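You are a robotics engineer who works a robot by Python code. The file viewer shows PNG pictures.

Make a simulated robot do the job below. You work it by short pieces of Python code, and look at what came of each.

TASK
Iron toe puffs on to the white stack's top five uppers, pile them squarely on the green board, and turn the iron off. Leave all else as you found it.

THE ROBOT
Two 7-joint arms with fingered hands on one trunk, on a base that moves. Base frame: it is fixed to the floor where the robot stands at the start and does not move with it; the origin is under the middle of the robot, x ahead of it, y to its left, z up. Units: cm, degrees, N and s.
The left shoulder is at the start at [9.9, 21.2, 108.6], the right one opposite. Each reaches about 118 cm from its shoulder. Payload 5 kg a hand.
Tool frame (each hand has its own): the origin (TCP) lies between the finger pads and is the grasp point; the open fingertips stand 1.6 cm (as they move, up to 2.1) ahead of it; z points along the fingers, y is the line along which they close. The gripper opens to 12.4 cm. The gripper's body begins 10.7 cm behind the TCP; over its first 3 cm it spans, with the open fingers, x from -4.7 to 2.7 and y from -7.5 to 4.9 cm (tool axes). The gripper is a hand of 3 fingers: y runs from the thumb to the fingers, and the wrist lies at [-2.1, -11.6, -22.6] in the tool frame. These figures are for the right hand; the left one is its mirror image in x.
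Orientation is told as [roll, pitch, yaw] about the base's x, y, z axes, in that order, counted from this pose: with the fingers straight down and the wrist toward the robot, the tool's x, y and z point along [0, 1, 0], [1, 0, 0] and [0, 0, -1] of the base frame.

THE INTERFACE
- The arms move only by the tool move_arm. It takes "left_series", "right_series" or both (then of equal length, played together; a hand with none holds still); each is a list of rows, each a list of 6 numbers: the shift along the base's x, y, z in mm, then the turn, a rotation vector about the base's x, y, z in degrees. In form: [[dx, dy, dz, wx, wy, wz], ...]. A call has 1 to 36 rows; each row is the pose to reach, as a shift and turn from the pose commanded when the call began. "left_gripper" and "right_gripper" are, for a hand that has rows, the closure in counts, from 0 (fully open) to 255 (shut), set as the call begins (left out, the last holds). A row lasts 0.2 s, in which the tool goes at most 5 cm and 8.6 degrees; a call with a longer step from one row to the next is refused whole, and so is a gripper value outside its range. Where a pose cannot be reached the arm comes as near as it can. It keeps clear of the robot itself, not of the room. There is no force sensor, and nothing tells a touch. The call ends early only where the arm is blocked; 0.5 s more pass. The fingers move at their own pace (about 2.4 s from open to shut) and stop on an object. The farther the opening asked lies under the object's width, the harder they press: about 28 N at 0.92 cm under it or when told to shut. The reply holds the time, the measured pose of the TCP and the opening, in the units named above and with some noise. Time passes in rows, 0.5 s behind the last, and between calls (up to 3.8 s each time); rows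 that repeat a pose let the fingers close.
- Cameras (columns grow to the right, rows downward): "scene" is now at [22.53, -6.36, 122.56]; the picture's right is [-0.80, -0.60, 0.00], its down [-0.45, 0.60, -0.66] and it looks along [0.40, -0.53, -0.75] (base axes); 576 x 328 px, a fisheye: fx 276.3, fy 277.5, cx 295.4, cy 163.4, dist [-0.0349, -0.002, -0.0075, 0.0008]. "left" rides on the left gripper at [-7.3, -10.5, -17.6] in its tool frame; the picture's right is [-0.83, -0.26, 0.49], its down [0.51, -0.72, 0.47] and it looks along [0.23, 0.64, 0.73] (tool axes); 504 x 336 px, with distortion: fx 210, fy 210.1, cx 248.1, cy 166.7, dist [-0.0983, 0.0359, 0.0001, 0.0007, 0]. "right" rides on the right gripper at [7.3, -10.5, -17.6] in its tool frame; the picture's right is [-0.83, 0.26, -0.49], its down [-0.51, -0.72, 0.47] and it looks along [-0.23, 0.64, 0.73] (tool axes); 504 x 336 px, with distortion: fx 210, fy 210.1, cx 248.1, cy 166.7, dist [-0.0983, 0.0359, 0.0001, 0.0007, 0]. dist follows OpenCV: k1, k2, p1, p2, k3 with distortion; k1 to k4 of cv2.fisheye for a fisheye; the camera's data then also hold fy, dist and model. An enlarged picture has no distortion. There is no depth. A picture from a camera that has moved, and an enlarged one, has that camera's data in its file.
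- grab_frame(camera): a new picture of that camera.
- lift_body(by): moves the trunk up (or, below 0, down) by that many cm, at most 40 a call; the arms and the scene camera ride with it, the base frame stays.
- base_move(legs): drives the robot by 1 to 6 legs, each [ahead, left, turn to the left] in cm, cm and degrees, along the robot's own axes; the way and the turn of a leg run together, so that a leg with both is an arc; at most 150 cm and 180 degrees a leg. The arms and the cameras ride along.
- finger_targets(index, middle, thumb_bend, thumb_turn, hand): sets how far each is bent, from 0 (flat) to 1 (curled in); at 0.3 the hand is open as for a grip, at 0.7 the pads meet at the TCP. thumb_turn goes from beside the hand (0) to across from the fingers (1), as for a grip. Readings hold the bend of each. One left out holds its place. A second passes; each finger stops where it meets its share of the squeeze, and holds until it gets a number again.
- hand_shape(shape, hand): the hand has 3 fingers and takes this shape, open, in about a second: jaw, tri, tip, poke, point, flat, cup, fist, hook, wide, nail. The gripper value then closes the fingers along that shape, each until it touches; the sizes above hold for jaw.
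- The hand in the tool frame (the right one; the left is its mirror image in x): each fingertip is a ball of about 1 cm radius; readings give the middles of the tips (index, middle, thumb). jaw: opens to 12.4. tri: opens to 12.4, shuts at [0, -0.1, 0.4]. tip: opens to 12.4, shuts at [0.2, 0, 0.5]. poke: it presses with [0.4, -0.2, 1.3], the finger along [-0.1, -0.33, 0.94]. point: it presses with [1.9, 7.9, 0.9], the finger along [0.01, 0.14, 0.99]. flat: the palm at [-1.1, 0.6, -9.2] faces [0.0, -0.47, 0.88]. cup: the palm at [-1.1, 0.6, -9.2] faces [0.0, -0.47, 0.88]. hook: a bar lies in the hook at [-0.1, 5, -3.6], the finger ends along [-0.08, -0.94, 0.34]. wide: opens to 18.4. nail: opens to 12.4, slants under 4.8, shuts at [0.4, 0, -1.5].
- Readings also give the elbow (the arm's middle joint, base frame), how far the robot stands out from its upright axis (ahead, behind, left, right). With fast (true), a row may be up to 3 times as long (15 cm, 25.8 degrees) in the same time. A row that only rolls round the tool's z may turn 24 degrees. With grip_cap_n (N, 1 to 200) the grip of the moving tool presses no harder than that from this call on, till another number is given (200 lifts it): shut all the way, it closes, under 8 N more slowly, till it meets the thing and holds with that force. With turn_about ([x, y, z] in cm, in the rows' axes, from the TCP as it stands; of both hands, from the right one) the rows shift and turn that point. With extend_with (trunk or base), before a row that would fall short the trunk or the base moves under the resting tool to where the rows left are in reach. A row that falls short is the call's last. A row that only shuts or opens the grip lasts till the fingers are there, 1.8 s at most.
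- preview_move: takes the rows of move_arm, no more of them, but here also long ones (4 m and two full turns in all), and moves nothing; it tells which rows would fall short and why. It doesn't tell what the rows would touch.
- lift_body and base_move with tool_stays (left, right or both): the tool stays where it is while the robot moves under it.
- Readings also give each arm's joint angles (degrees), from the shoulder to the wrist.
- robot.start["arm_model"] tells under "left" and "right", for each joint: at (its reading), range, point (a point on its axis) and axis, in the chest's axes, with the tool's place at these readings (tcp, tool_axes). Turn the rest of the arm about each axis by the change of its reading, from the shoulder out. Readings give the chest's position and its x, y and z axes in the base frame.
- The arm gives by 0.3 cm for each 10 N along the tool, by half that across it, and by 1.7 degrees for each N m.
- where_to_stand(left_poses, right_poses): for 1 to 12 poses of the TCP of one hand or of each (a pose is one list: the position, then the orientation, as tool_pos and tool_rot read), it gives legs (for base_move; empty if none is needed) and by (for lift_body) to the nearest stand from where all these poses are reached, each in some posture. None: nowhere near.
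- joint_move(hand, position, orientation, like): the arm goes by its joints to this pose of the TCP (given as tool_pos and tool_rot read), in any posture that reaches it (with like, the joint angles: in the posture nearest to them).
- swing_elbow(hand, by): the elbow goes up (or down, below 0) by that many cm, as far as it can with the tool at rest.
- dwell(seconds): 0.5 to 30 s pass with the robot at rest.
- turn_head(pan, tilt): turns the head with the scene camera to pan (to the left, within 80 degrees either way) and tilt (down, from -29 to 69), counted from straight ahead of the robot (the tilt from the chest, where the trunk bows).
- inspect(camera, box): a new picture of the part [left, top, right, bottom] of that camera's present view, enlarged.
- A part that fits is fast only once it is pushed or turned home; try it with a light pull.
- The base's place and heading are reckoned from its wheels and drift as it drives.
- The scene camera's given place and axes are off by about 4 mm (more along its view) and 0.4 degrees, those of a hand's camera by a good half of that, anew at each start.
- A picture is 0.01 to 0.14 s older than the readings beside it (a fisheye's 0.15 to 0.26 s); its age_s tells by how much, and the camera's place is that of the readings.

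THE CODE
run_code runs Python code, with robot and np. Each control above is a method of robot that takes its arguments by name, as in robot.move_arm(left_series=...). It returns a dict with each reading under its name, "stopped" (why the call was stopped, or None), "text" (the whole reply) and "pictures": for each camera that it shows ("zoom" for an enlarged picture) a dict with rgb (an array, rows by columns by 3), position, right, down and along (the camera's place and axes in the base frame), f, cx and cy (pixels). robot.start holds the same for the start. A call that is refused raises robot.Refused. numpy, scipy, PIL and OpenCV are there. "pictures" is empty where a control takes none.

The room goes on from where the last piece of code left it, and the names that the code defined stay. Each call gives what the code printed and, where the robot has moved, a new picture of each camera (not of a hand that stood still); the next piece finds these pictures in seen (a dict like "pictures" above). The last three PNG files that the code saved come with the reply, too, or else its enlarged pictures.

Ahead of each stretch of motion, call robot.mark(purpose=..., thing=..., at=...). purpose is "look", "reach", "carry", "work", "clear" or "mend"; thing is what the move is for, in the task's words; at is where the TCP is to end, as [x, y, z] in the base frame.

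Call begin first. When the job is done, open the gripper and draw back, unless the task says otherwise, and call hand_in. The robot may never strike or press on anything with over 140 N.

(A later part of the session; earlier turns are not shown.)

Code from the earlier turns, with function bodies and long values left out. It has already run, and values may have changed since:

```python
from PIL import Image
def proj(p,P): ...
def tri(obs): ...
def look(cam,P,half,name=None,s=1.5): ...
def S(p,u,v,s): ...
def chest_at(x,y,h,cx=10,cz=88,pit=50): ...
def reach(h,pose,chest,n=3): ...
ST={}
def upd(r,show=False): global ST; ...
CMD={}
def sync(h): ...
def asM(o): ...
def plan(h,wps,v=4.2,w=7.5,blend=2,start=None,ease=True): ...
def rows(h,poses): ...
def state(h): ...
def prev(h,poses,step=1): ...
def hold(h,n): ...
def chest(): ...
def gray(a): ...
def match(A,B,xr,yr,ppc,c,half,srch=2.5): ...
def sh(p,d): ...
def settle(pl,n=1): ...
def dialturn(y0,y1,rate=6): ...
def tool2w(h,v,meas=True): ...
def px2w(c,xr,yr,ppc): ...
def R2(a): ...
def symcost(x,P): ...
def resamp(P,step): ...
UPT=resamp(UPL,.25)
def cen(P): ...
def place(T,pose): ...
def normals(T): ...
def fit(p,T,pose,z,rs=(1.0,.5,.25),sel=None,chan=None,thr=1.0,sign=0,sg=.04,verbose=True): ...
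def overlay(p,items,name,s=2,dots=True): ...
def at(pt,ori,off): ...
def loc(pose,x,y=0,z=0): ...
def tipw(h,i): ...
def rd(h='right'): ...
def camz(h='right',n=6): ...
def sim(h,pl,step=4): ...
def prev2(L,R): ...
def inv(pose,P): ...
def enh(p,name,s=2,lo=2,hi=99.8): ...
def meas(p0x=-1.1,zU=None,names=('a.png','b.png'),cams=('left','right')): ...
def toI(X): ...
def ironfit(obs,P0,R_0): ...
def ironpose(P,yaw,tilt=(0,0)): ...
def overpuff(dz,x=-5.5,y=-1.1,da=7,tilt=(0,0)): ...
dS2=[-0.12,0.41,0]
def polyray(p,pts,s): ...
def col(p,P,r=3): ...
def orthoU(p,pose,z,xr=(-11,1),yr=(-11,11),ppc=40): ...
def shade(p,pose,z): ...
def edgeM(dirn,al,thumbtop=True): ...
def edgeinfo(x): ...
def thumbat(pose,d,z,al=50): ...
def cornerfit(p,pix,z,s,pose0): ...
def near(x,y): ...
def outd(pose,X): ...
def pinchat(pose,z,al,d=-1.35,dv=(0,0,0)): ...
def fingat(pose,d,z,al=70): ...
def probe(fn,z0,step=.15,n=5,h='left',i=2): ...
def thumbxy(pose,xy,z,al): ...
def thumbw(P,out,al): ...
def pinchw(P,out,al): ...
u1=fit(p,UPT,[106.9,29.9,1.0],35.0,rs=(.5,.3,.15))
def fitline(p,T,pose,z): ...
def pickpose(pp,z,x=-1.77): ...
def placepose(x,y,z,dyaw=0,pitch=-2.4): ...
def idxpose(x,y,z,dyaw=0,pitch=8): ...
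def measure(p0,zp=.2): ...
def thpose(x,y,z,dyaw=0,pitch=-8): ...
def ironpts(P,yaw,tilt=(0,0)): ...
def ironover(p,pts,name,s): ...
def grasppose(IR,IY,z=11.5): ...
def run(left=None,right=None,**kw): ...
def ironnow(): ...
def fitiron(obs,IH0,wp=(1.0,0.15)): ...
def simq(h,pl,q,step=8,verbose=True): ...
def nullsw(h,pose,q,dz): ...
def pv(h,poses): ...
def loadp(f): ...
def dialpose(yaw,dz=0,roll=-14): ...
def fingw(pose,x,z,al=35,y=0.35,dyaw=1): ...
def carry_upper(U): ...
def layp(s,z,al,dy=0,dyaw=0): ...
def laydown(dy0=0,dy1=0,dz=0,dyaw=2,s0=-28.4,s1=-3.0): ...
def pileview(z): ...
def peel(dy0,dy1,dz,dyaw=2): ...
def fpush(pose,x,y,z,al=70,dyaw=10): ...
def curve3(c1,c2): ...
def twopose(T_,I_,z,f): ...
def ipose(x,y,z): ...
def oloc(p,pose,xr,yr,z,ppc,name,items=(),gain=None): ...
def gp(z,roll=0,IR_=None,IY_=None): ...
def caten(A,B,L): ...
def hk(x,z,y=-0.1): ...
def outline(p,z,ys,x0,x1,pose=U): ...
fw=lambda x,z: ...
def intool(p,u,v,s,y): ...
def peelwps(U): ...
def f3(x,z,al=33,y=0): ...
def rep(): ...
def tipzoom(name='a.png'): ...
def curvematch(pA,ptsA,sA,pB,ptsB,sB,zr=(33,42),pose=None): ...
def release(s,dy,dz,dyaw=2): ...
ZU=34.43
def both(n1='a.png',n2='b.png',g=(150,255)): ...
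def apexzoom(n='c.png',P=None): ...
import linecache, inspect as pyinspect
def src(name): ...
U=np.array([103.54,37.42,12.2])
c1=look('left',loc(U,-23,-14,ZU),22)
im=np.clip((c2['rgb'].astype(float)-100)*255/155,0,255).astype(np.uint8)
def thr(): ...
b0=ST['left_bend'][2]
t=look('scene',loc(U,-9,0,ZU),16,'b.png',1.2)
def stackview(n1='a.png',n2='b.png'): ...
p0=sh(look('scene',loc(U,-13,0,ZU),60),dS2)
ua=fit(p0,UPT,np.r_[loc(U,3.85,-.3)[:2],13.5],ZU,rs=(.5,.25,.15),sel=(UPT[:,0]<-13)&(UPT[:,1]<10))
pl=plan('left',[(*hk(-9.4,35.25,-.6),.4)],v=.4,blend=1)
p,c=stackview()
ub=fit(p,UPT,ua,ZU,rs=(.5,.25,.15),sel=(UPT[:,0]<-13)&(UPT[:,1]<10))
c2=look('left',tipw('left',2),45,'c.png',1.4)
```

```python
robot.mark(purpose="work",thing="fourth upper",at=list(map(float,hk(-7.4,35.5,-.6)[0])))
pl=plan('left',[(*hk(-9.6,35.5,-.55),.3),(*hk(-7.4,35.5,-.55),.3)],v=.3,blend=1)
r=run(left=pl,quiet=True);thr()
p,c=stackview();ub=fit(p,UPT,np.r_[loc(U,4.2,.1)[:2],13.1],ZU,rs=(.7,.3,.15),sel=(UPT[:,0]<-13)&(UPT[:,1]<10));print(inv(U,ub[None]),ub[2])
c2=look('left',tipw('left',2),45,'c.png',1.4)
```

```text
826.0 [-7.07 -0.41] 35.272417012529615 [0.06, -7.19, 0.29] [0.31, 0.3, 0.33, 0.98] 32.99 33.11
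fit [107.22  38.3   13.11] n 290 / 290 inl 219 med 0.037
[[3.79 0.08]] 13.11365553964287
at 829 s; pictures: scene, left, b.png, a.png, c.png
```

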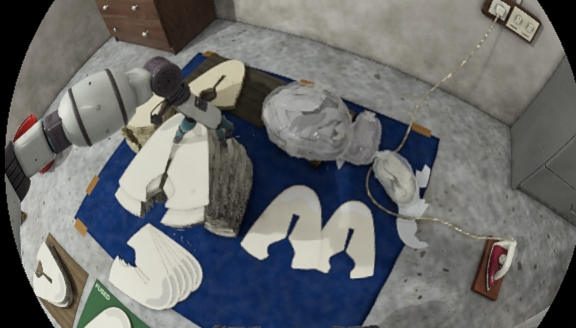

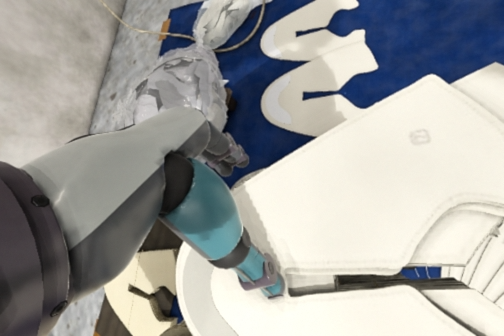

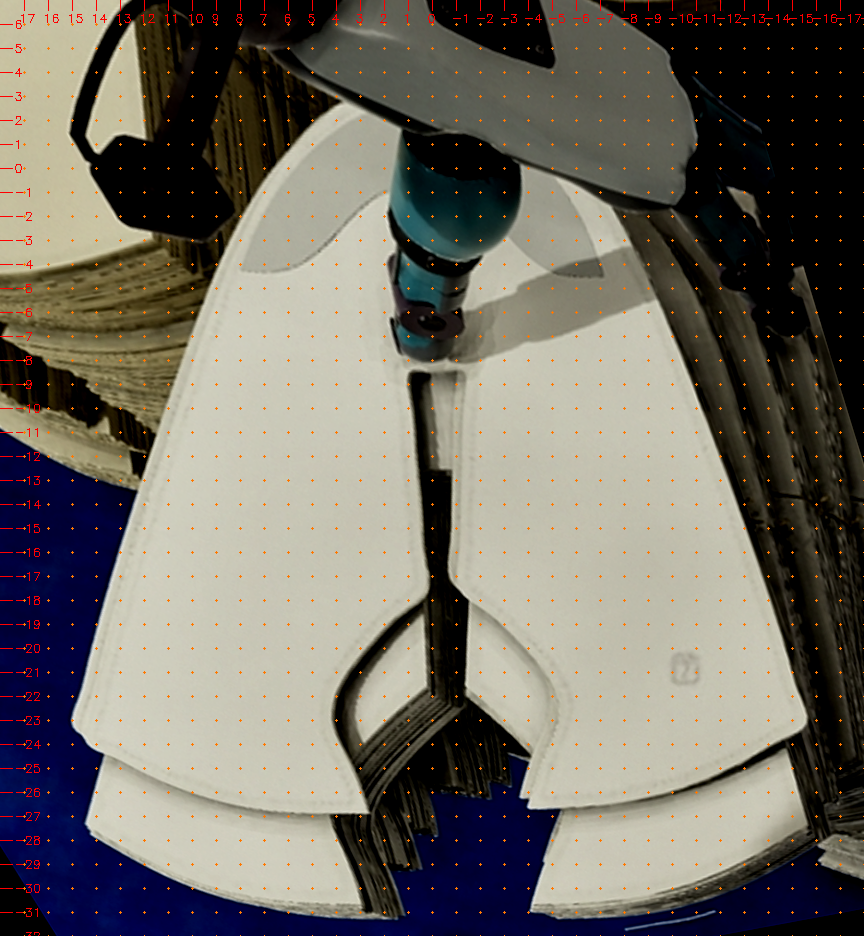

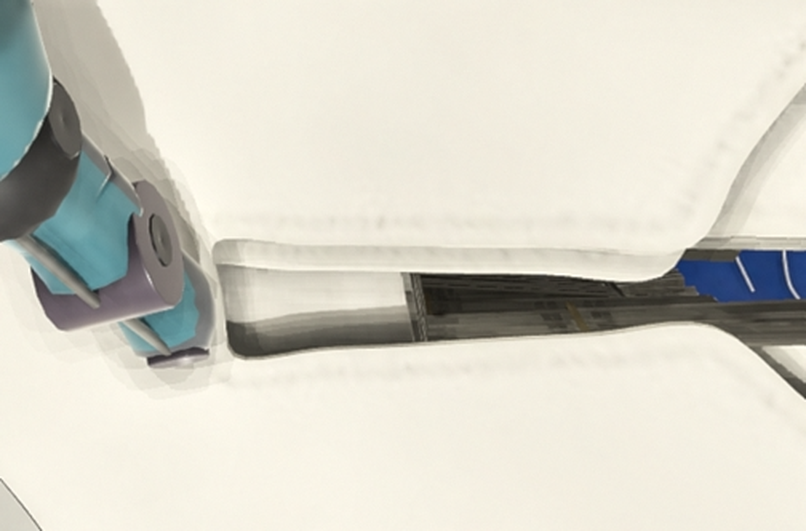

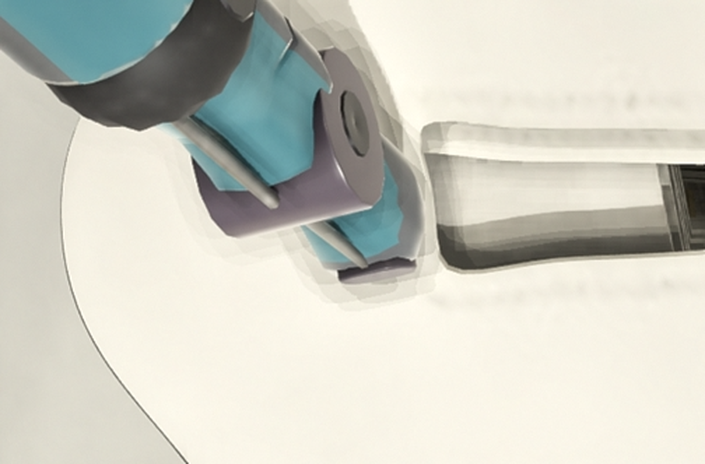

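```python
def trial(z0,z,x0=-9.7,x1=-7.5):
    pl=plan('left',[(*hk(x0+.2,z0,-.6),.6),(*hk(x0,z,-.6),.25),(*hk(x1,z,-.6),.3)],v=.3,blend=1)
    r=run(left=pl,quiet=True);thr()
    p,c=stackview();ub=fit(p,UPT,np.r_[loc(U,4.3,.1)[:2],13.1],ZU,rs=(.8,.3,.15),sel=(UPT[:,0]<-13)&(UPT[:,1]<10));print(inv(U,ub[None]),ub[2])
    c2=look('left',tipw('left',2),45,'c.png',1.4);return ub
ub=trial(35.5,35.34)
```

```text
833.4 [-7.32 -0.59] 35.20241701252961 [0.06, -7.19, 0.29] [0.31, 0.3, 0.33, 0.98] 32.92 32.95
fit [107.21  38.27  13.11] n 290 / 290 inl 210 med 0.038
[[3.76 0.05]] 13.110041546640105
at 836 s; pictures: scene, b.png, a.png, c.png
```

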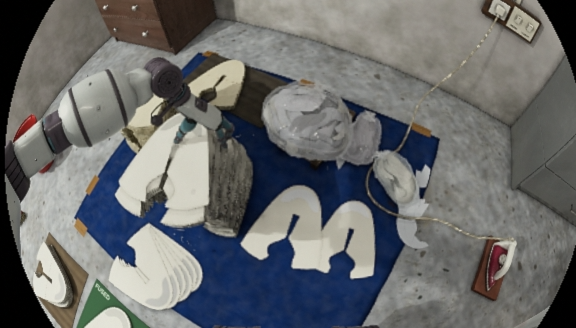

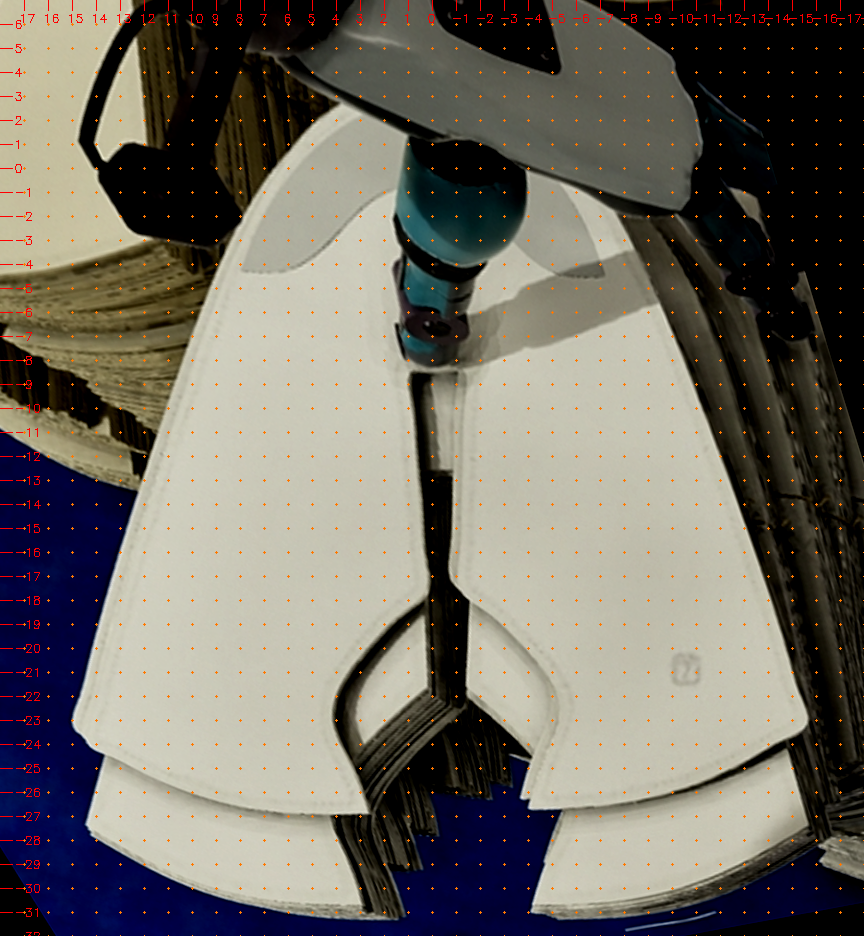

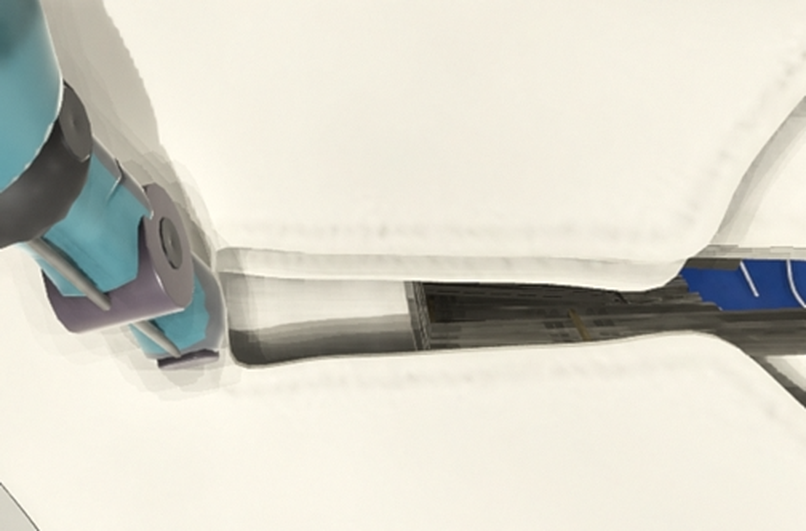

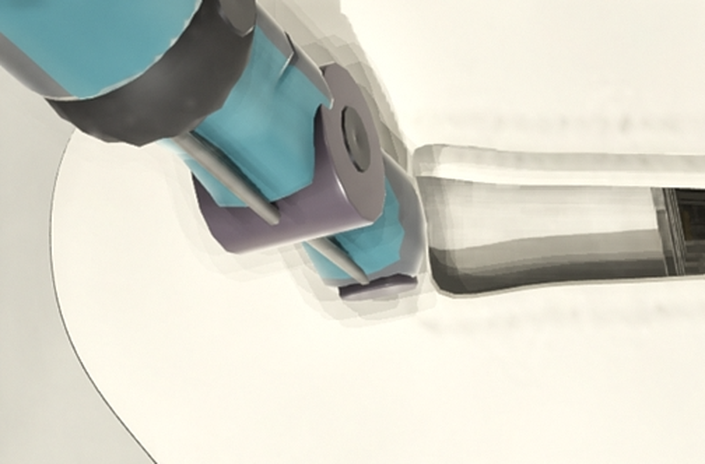

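```python
ub=trial(35.38,35.21)
```

```text
840.9 [-7.42 -0.7 ] 35.21801749238998 [-0.06, -7.25, 0.21] [0.31, 0.3, 0.33, 0.98] 32.84 32.82
fit [107.22  38.31  13.12] n 290 / 290 inl 219 med 0.036
[[3.79 0.1 ]] 13.119817578197132
at 844 s; pictures: scene, left, b.png, a.png, c.png
```

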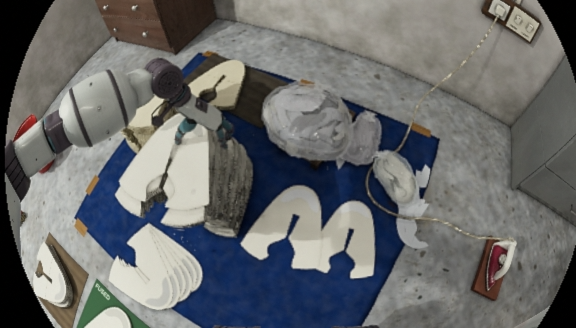

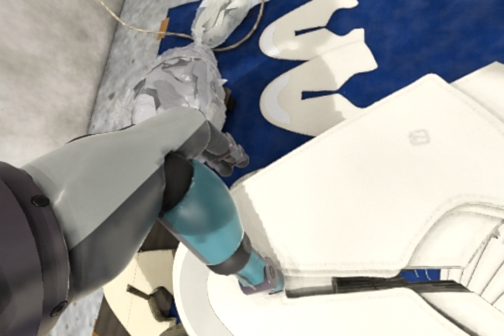

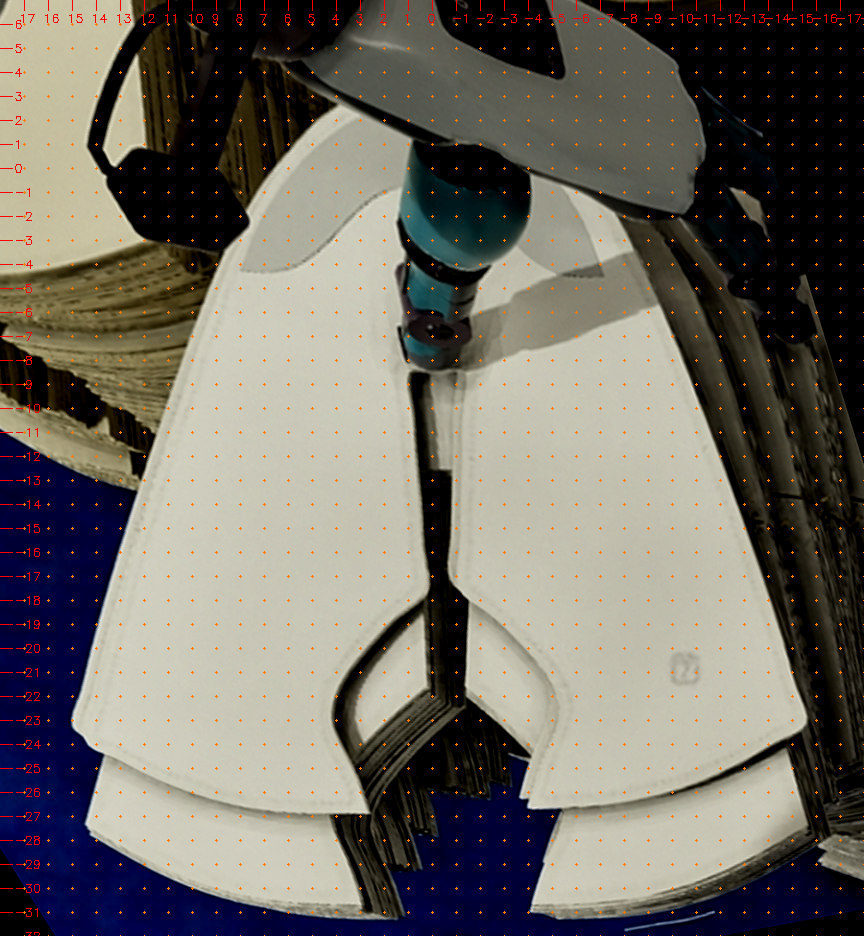

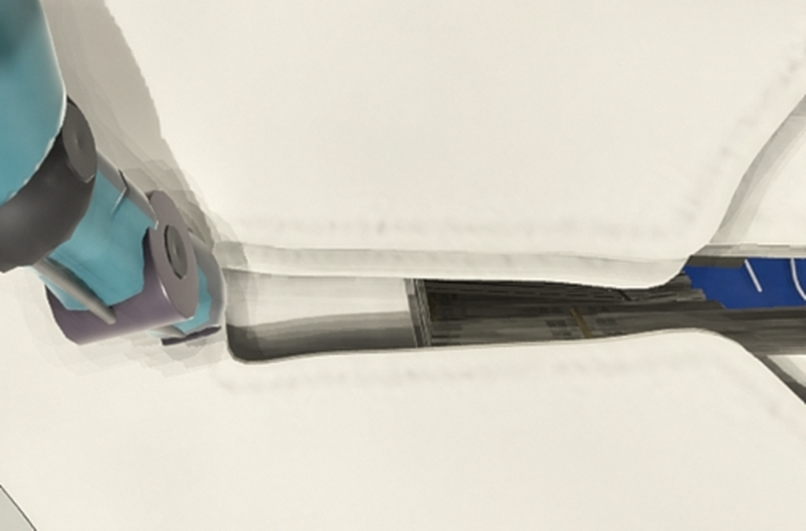

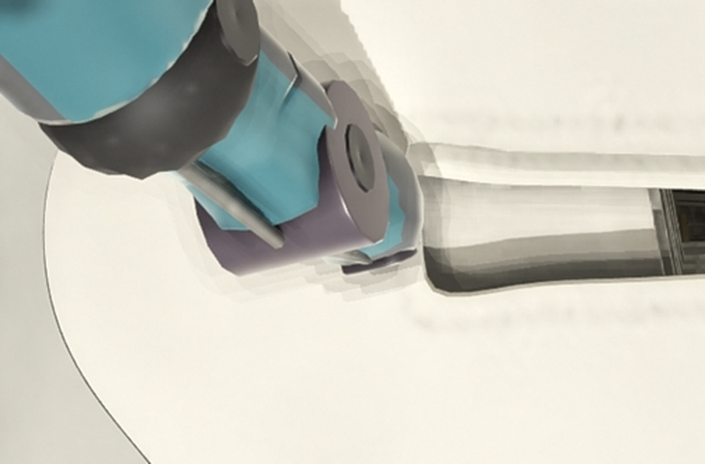

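```python
for _ in range(3):
    r=upd(robot.grab_frame(camera='left'));thr()
print(r['text'][:1500])
```

```text
840.9 [-7.42 -0.7 ] 35.21801749238998 [-0.06, -7.25, 0.21] [0.31, 0.3, 0.33, 0.98] 32.84 32.82
840.9 [-7.42 -0.7 ] 35.21801749238998 [-0.06, -7.25, 0.21] [0.31, 0.3, 0.33, 0.98] 32.84 32.82
840.9 [-7.42 -0.7 ] 35.21801749238998 [-0.06, -7.25, 0.21] [0.31, 0.3, 0.33, 0.98] 32.84 32.82
taken
at 846 s; pictures: none, as the robot has not moved
```

```python
def trial(z,x0=-9.8,x1=-7.45,xs=-7.5):
    pl=plan('left',[(*hk(xs-.3,35.85,-.6),.5),(*hk(x0+.3,35.75,-.6),.7),(*hk(x0,z,-.6),.25),(*hk(x1,z,-.6),.3)],v=.3,blend=1)
    r=run(left=pl,quiet=True);thr()
    p,c=stackview();ub=fit(p,UPT,np.r_[loc(U,4.3,.1)[:2],13.1],ZU,rs=(.8,.3,.15),sel=(UPT[:,0]<-13)&(UPT[:,1]<10));print(inv(U,ub[None]),ub[2])
    c2=look('left',tipw('left',2),45,'c.png',1.4);return ub
ub=trial(35.08)
```

```text
851.3 [-7.39 -0.86] 35.178017492389976 [-0.06, -7.25, 0.21] [0.31, 0.3, 0.12, 0.97] 32.8 32.69
fit [107.29  38.23  12.93] n 290 / 290 inl 216 med 0.037
[[ 3.84 -0.  ]] 12.92560832451375
at 851 s; pictures: scene, left, b.png, a.png, c.png
```

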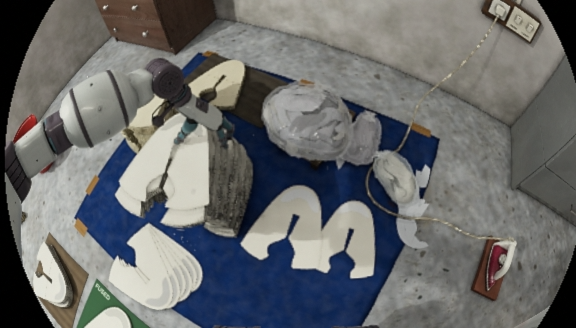

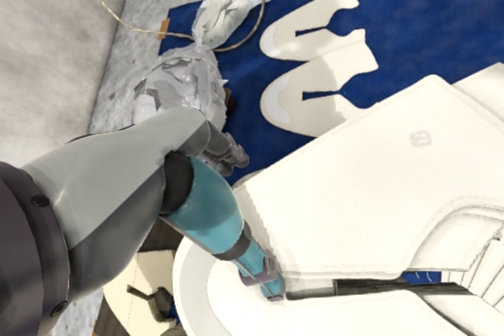

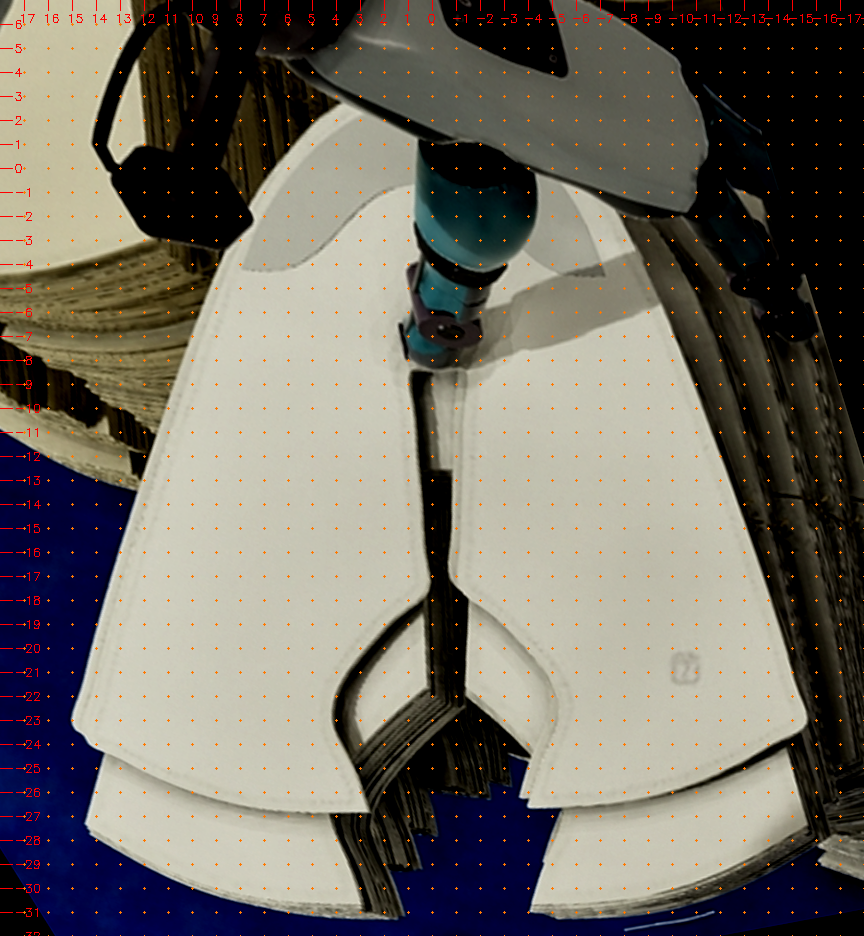

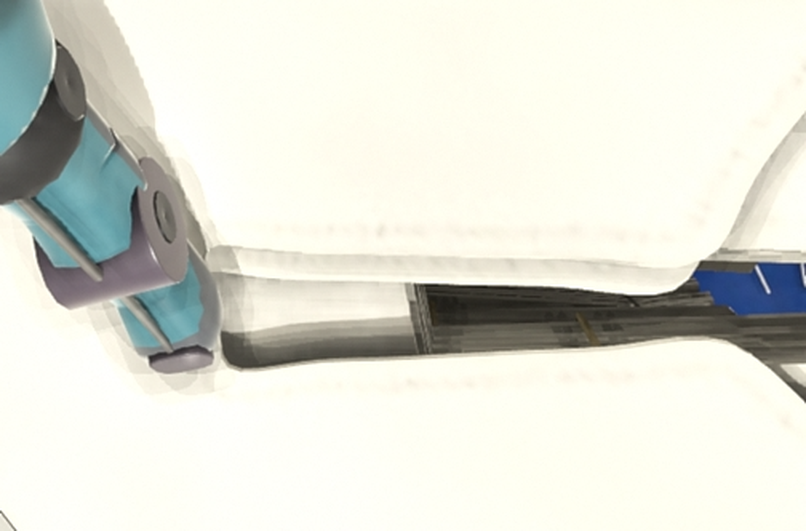

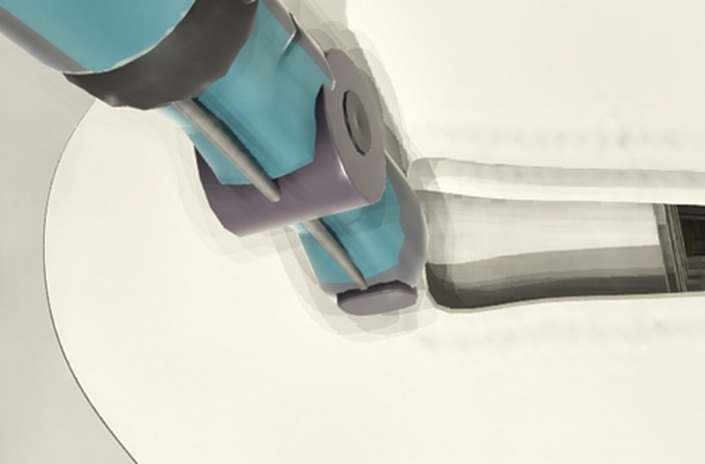

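```python
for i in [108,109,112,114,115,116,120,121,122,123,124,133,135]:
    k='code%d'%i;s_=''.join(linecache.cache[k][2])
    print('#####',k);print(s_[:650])
print(u1,inv(u1,np.array([[95.0,31.3],[98.5,31.3],[100.7,31.3]])))
import os,glob
print(os.getcwd(),len(glob.glob('pics/*')),sorted(glob.glob('pics/*'))[-6:])
```

```text
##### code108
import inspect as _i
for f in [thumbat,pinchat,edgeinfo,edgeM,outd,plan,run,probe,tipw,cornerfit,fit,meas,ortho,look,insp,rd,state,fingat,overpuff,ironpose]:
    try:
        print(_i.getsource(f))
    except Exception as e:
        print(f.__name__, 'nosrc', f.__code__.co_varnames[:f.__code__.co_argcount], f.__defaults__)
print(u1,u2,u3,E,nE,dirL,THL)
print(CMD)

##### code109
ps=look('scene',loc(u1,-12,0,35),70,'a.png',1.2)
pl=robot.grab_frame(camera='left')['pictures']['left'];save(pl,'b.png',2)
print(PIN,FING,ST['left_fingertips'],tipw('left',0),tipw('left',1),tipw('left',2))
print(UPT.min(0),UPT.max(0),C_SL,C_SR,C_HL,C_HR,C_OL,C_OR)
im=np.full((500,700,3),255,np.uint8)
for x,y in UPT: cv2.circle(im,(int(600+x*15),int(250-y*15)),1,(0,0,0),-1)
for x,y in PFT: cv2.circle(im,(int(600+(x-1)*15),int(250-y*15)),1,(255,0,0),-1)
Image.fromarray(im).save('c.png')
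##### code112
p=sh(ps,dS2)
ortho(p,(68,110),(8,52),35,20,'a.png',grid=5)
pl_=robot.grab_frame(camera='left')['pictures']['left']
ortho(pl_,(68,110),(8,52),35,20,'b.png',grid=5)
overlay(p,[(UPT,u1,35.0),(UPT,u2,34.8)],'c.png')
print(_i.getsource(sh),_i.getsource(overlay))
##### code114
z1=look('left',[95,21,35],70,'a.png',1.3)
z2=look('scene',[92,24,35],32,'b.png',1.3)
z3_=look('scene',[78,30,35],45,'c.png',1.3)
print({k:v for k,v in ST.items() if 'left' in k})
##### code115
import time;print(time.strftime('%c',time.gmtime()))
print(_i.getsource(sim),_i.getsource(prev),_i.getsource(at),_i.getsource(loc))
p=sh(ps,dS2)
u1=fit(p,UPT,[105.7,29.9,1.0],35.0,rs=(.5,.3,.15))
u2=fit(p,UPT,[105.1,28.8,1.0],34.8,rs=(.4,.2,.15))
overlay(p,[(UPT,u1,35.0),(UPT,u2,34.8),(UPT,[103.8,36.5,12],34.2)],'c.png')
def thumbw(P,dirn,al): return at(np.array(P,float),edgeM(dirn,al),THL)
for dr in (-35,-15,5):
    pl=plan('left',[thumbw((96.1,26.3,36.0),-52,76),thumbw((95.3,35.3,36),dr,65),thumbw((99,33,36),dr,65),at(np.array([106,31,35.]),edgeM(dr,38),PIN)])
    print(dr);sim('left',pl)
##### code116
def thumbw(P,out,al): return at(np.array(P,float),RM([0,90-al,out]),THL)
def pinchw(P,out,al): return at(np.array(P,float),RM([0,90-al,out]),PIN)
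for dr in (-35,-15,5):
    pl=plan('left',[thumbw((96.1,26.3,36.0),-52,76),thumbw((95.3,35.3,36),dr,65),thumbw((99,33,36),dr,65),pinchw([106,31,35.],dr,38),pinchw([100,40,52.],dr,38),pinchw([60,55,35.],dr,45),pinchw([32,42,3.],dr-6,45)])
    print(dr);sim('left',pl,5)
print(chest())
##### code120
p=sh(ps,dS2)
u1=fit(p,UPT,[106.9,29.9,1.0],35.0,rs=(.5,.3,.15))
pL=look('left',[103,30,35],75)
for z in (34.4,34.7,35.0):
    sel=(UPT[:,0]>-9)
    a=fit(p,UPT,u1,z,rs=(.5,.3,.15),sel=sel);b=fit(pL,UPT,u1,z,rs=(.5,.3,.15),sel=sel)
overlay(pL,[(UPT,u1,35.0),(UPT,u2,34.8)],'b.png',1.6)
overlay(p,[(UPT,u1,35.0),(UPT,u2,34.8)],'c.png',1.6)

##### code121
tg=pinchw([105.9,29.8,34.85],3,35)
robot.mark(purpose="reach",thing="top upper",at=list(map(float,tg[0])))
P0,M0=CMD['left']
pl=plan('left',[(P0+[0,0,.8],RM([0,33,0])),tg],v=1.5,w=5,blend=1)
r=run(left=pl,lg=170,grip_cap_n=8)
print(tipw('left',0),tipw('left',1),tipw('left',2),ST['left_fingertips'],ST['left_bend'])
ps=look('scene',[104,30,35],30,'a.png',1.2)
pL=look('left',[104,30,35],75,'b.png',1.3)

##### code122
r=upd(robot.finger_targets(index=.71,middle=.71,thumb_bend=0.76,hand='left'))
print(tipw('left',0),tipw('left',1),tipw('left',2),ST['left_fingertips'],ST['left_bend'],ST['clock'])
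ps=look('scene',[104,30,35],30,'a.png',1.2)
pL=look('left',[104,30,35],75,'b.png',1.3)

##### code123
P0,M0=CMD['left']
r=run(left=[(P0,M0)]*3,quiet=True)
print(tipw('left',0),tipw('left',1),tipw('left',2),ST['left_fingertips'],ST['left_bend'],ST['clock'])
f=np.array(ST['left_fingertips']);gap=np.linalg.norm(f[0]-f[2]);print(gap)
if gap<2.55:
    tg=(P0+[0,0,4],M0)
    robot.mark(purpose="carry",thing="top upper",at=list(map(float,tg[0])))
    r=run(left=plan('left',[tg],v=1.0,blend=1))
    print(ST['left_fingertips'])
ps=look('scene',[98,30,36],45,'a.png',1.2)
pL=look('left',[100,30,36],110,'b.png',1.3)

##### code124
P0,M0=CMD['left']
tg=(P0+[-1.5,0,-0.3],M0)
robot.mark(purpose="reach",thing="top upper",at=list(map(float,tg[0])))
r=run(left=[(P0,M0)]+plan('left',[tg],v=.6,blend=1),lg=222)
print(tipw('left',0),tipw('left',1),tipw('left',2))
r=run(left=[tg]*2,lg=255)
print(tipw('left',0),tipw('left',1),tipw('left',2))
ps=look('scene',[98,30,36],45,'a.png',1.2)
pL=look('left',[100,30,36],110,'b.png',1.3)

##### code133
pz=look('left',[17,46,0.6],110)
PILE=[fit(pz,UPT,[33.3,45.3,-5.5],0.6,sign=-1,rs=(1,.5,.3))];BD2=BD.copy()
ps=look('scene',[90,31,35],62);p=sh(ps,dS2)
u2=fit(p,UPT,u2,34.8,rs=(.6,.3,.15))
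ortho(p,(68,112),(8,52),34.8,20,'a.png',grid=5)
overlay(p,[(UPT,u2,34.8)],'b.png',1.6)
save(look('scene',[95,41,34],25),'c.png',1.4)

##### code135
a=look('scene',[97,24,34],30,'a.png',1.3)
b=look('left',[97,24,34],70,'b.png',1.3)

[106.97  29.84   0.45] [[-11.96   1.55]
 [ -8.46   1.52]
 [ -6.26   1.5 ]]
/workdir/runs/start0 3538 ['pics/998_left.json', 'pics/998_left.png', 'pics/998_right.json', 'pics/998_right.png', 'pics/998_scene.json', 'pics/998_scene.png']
at 851 s; pictures: none, as the robot has not moved
```

```python
import json
fs=sorted(glob.glob('pics/*.json'),key=lambda f:int(os.path.basename(f).split('_')[0]))
print(len(fs),fs[-1]);d=json.load(open(fs[-1]));print({k:(v if not isinstance(v,list) or len(v)<6 else '...') for k,v in d.items()})
out=[]
for f in fs:
    if 'left' in f:
        d=json.load(open(f));P_=np.array(d['position'])
        if abs(P_[2]-52.7)<1.6 and 84<P_[0]<94 and 25<P_[1]<31: out.append((int(os.path.basename(f).split('_')[0]),P_.round(2).tolist()))
last=None
for n,P_ in out:
    if last is None or np.linalg.norm(np.array(P_)-last)>.25: print(n,P_)
    last=np.array(P_)
```

```text
1769 pics/1827_right.json
{'position': [44.25, -77.74, 28.56], 'right': [0.5953, -0.6339, 0.4937], 'down': [-0.4275, -0.7701, -0.4734], 'along': [0.6804, 0.0708, -0.7294], 'f': 210.0, 'cx': 248.1, 'cy': 166.7, 'fy': 210.1, 'dist': [-0.0983, 0.0359, 0.0001, 0.0007, 0], 'model': 'radial', 'age_s': 0.052}
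464 [87.38, 26.62, 53.71]
474 [87.76, 29.28, 53.58]
590 [87.6, 25.66, 53.25]
597 [87.33, 26.35, 53.08]
1342 [86.81, 28.18, 53.6]
1350 [88.23, 28.22, 52.92]
1356 [89.54, 28.58, 52.93]
1362 [91.46, 28.87, 53.86]
1368 [88.53, 28.16, 53.0]
1374 [90.64, 28.05, 53.01]
1380 [92.21, 28.57, 53.1]
1386 [90.11, 27.94, 52.69]
1752 [86.58, 27.37, 53.36]
1761 [91.06, 28.23, 52.74]
1778 [92.57, 28.67, 52.94]
1788 [90.06, 28.09, 53.01]
1796 [92.04, 28.52, 53.35]
1804 [91.87, 28.54, 53.15]
at 851 s; pictures: none, as the robot has not moved
```

```python
ims=[]
for n0 in (1350,1356,1374,1380):
    for n in range(n0-4,n0+3):
        f='pics/%d_zoom.json'%n
        if os.path.exists(f):
            d=json.load(open(f))
            if d['position'][2]>80:
                p=sh(loadp(f),dS2);oloc(p,U,(-33,-3),(-17,17),ZU,18,'t.png',[],gain=(90,240));ims.append(np.array(Image.open('t.png')));print(n);break
Image.fromarray(np.vstack([np.hstack(ims[:2]),np.hstack(ims[2:4])])).save('a.png')
ims=[]
for n0 in (1350,1356,1374,1380):
    for n in range(n0-2,n0+5):
        f='pics/%d_zoom.json'%n
        if os.path.exists(f):
            d=json.load(open(f))
            if d['position'][2]<80: ims.append(np.array(Image.fromarray(loadp(f)['rgb'].astype(np.uint8)).resize((600,400))));print(n);break
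Image.fromarray(np.vstack([np.hstack(ims[:2]),np.hstack(ims[2:4])])).save('b.png')
os.remove('t.png')
```

```text
1349
1355
1373
1379
1351
1357
1375
1381
at 851 s; pictures: a.png, b.png
```

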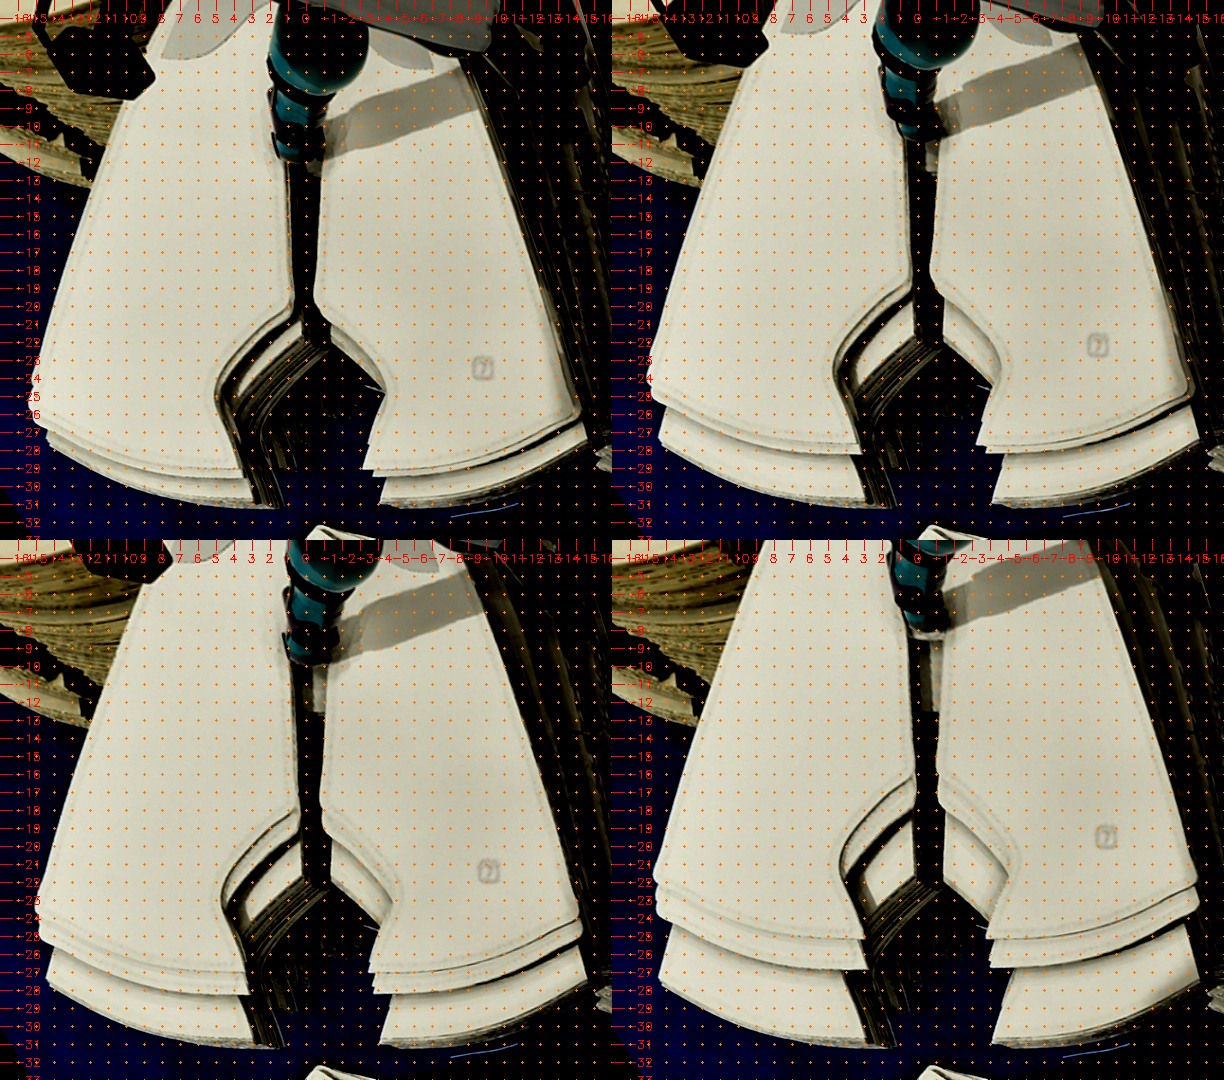

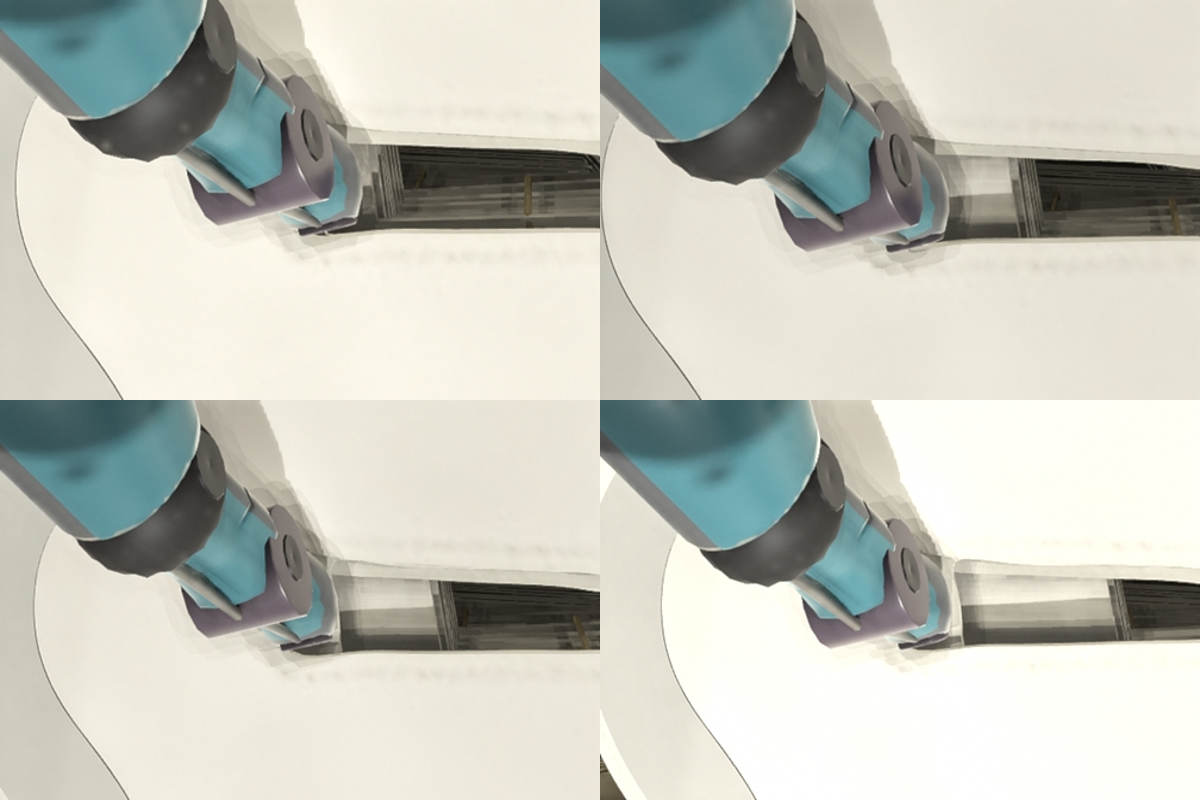

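```python
THN=np.array([-0.33,-2.91,-1.62])
def nl(x,z,y=-.55,pitch=-8,dyaw=0): return at(loc(U,x,y,z),[0,pitch,U[2]+dyaw],THN)
q=np.array(ST['left_joint angles']);print(q)
P0,M0=CMD['left']
for pitch,dyaw in ((-8,0),(-6,-15),(-6,-25)):
    pl=plan('left',[(P0+[0,0,3],M0,1.5),nl(-10,42,pitch=pitch+8,dyaw=dyaw-25),nl(-10,38,pitch=pitch,dyaw=dyaw),nl(-10,35.2,pitch=pitch,dyaw=dyaw),nl(-5.5,35.2,pitch=pitch,dyaw=dyaw)],v=3,blend=1.5)
    ok,rr=pv('left',pl);print(pitch,dyaw,ok,len(pl),rr['text'][:250]);simq('left',pl,q,5)
print([ (j['range']) for j in robot.start['arm_model']['left']['joints']] if 'joints' in robot.start['arm_model']['left'] else robot.start['arm_model']['left'].keys())
z=look('right',tipw('right',2),45,'a.png',1.6)
z=look('right',tipw('right',0),30,'b.png',1.6)
```

```text
[106.7  54.2 -84.   98.   80.  -61.2 -39. ]
-8 0 True 17 every row is in reach
left fingertips at the last pose, as now bent (base frame): [[108.3, 37.3, 34.6], [107.9, 39.8, 34.5], [94.2, 35.2, 32.7]]
   0 [107.  54. -84.  98.  80. -62. -39.] 0.0 [60.27 46.15 71.33]
   5 [105.  64. -80. 106.  79. -52. -22.] 0.0 [52.96 48.1  74.05]
   10 [ 96.  74. -76. 114.  54. -34.  23.] 0.0 [44.19 48.44 76.35]
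   15 [ 86.  68. -70. 110.  24. -37.  58.] 0.0 [46.05 47.14 70.98]
   16 [ 87.  67. -70. 109.  24. -37.  57.] 0.02 [46.77 47.08 70.65]
-6 -15 True 15 every row is in reach
left fingertips at the last pose, as now bent (base frame): [[108.3, 34.7, 34.2], [108.6, 37.2, 34.2], [94.1, 36.3, 32.9]]
   0 [107.  54. -84.  98.  80. -62. -39.] 0.0 [60.27 46.16 71.33]
   5 [104.  66. -79. 106.  83. -50. -27.] 0.0 [51.48 48.32 74.61]
   10 [ 93.  74. -76. 113.  52. -29.  22.] 0.0 [44.05 48.24 75.53]
   14 [ 92.  68. -75. 106.  46. -29.  29.] 0.0 [47.63 47.59 72.04]
-6 -25 True 14 every row is in reach
left fingertips at the last pose, as now bent (base frame): [[108.0, 32.9, 34.2], [108.7, 35.3, 34.2], [94.3, 37.0, 32.9]]
   0 [107.  54. -84.  98.  80. -62. -39.] 0.0 [60.27 46.15 71.33]
   5 [103.  68. -78. 106.  90. -48. -34.] 0.0 [50.   48.48 75.13]
   10 [ 93.  73. -77. 110.  62. -25.   8.] 0.0 [44.55 48.17 74.98]
   13 [ 95.  68. -78. 103.  65. -25.   5.] 0.0 [48.29 47.82 72.72]
dict_keys(['at', 'range', 'point', 'axis', 'slides', 'tcp', 'tool_axes'])
at 851 s; pictures: scene, a.png, b.png
```

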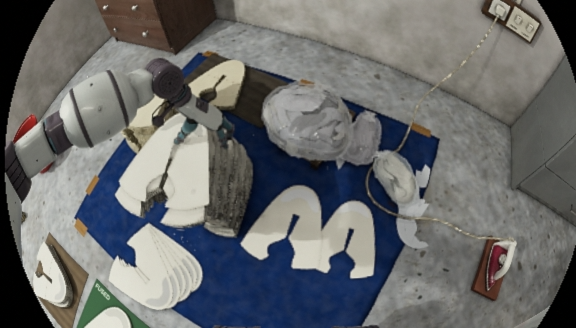

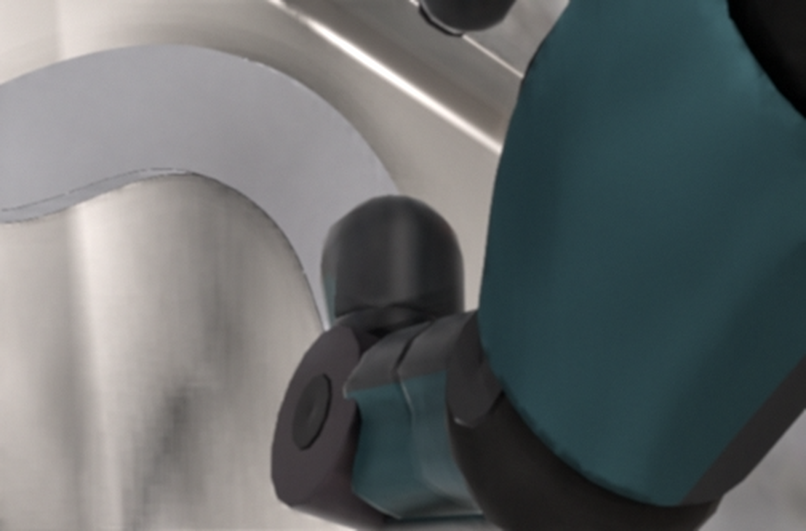

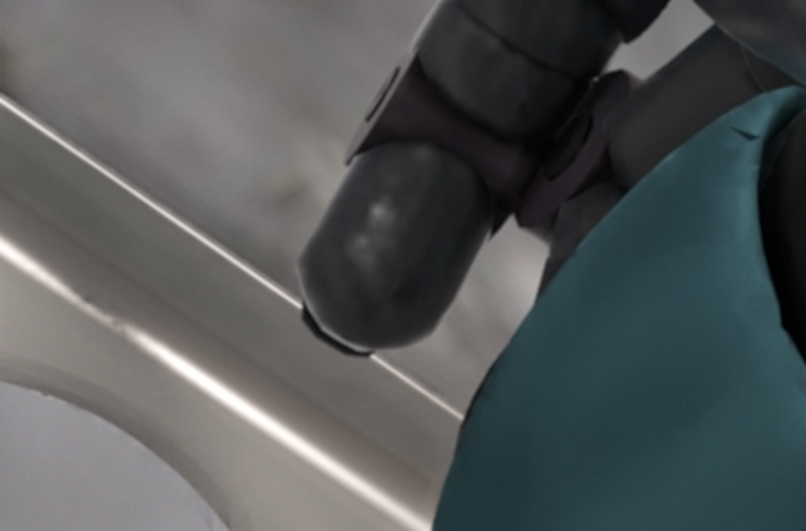

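```python
robot.mark(purpose="reach",thing="fourth upper",at=list(map(float,nl(-10,35.9,pitch=-6)[0])))
P0,M0=CMD['left']
pl=plan('left',[(P0+[0,0,3],M0,1.5),nl(-10,43,pitch=2,dyaw=-28)],v=3,blend=1.5);assert pv('left',pl)[0]
r=run(left=pl,quiet=True)
r=upd(robot.hand_shape(shape='nail',hand='left'))
pl=plan('left',[nl(-10,39,pitch=-6,dyaw=-3),(*nl(-10,36.1,pitch=-6),.7)],v=1.2,w=4,blend=1.5);assert pv('left',pl)[0]
r=run(left=pl,lg=182,grip_cap_n=8,quiet=True);print(rd('left'));thr()
t=look('scene',loc(U,-8.5,0,ZU),11,'a.png',1.3)
c=look('left',tipw('left',2),40,'b.png',1.5)
```

```text
tcp [96.74, 35.67, 34.79] cmdz 34.79 rot [-0.1, -6.1, 12.1] | idx [99.38 35.76 36.43] th [93.91 34.75 36.01] | tips [-0.47, 2.76, -1.35] [-0.31, -2.81, -1.53] w 3.47
857.9 [-9.97 -0.58] 36.01327068526868 [-0.31, -2.81, -1.53] [0.7, 0.93, 0.5, 1.0] 34.79 34.79
at 858 s; pictures: scene, left, a.png, b.png
```

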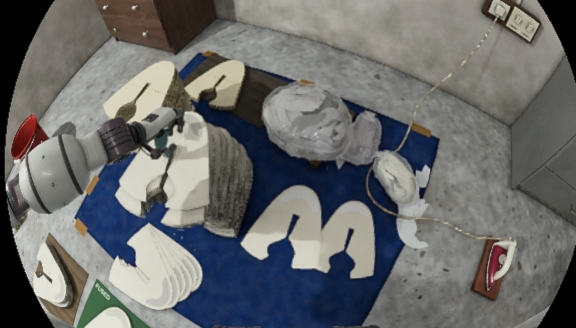

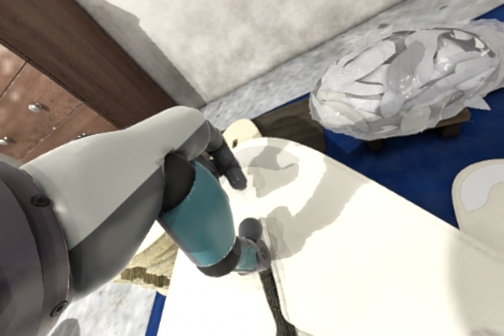

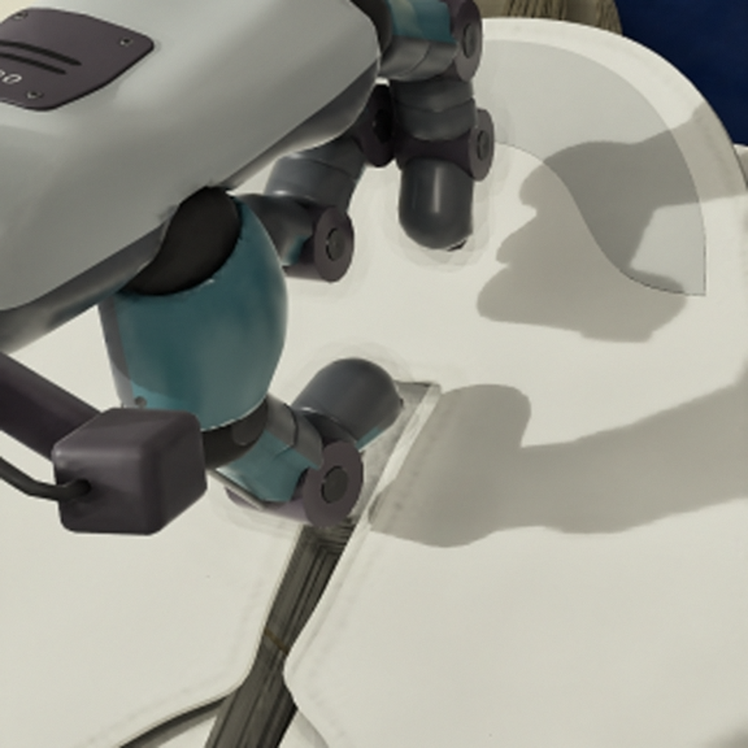

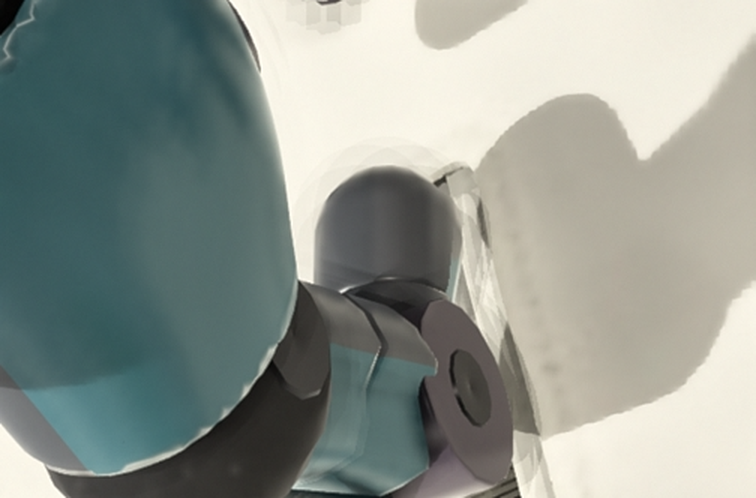

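```python
t=look('scene',loc(U,-10,0,ZU+1),5.5,'a.png',1.3)
c=look('left',tipw('left',2),40,'b.png',1.5)
tS=sh(t,dS2)
t0=sh(look('scene',loc(U,-8.5,0,ZU),11),dS2)
X,e=tri([S(t0,335,487,1.3),S(c,470,388,1.5)]);print('knuckle',inv(U,X[None]),X[2],e)
X,e=tri([S(t0,439,385,1.3),S(c,467,167,1.5)]);print('slot corner',inv(U,X[None]),X[2],e)
X,e=tri([S(t0,360,399,1.3),S(c,386,236,1.5)]);print('ball',inv(U,X[None]),X[2],e)
print('tip px',(proj(t0,tipw('left',2))[0]+.5)*1.3,(proj(c,tipw('left',2))[0]+.5)*1.5)
```

```text
knuckle [[-13.4   -2.15]] 37.8929751573527 [0.05286717522168593, 0.052867175221690585]
slot corner [[-8.98 -1.91]] 35.25409567718544 [0.09762366690997729, 0.09762366690994333]
ball [[-10.55  -1.17]] 37.00290381989934 [0.017932490960808876, 0.01793249096082376]
tip px [364.41 397.68] [377.35 242.33]
at 858 s; pictures: a.png, b.png
```

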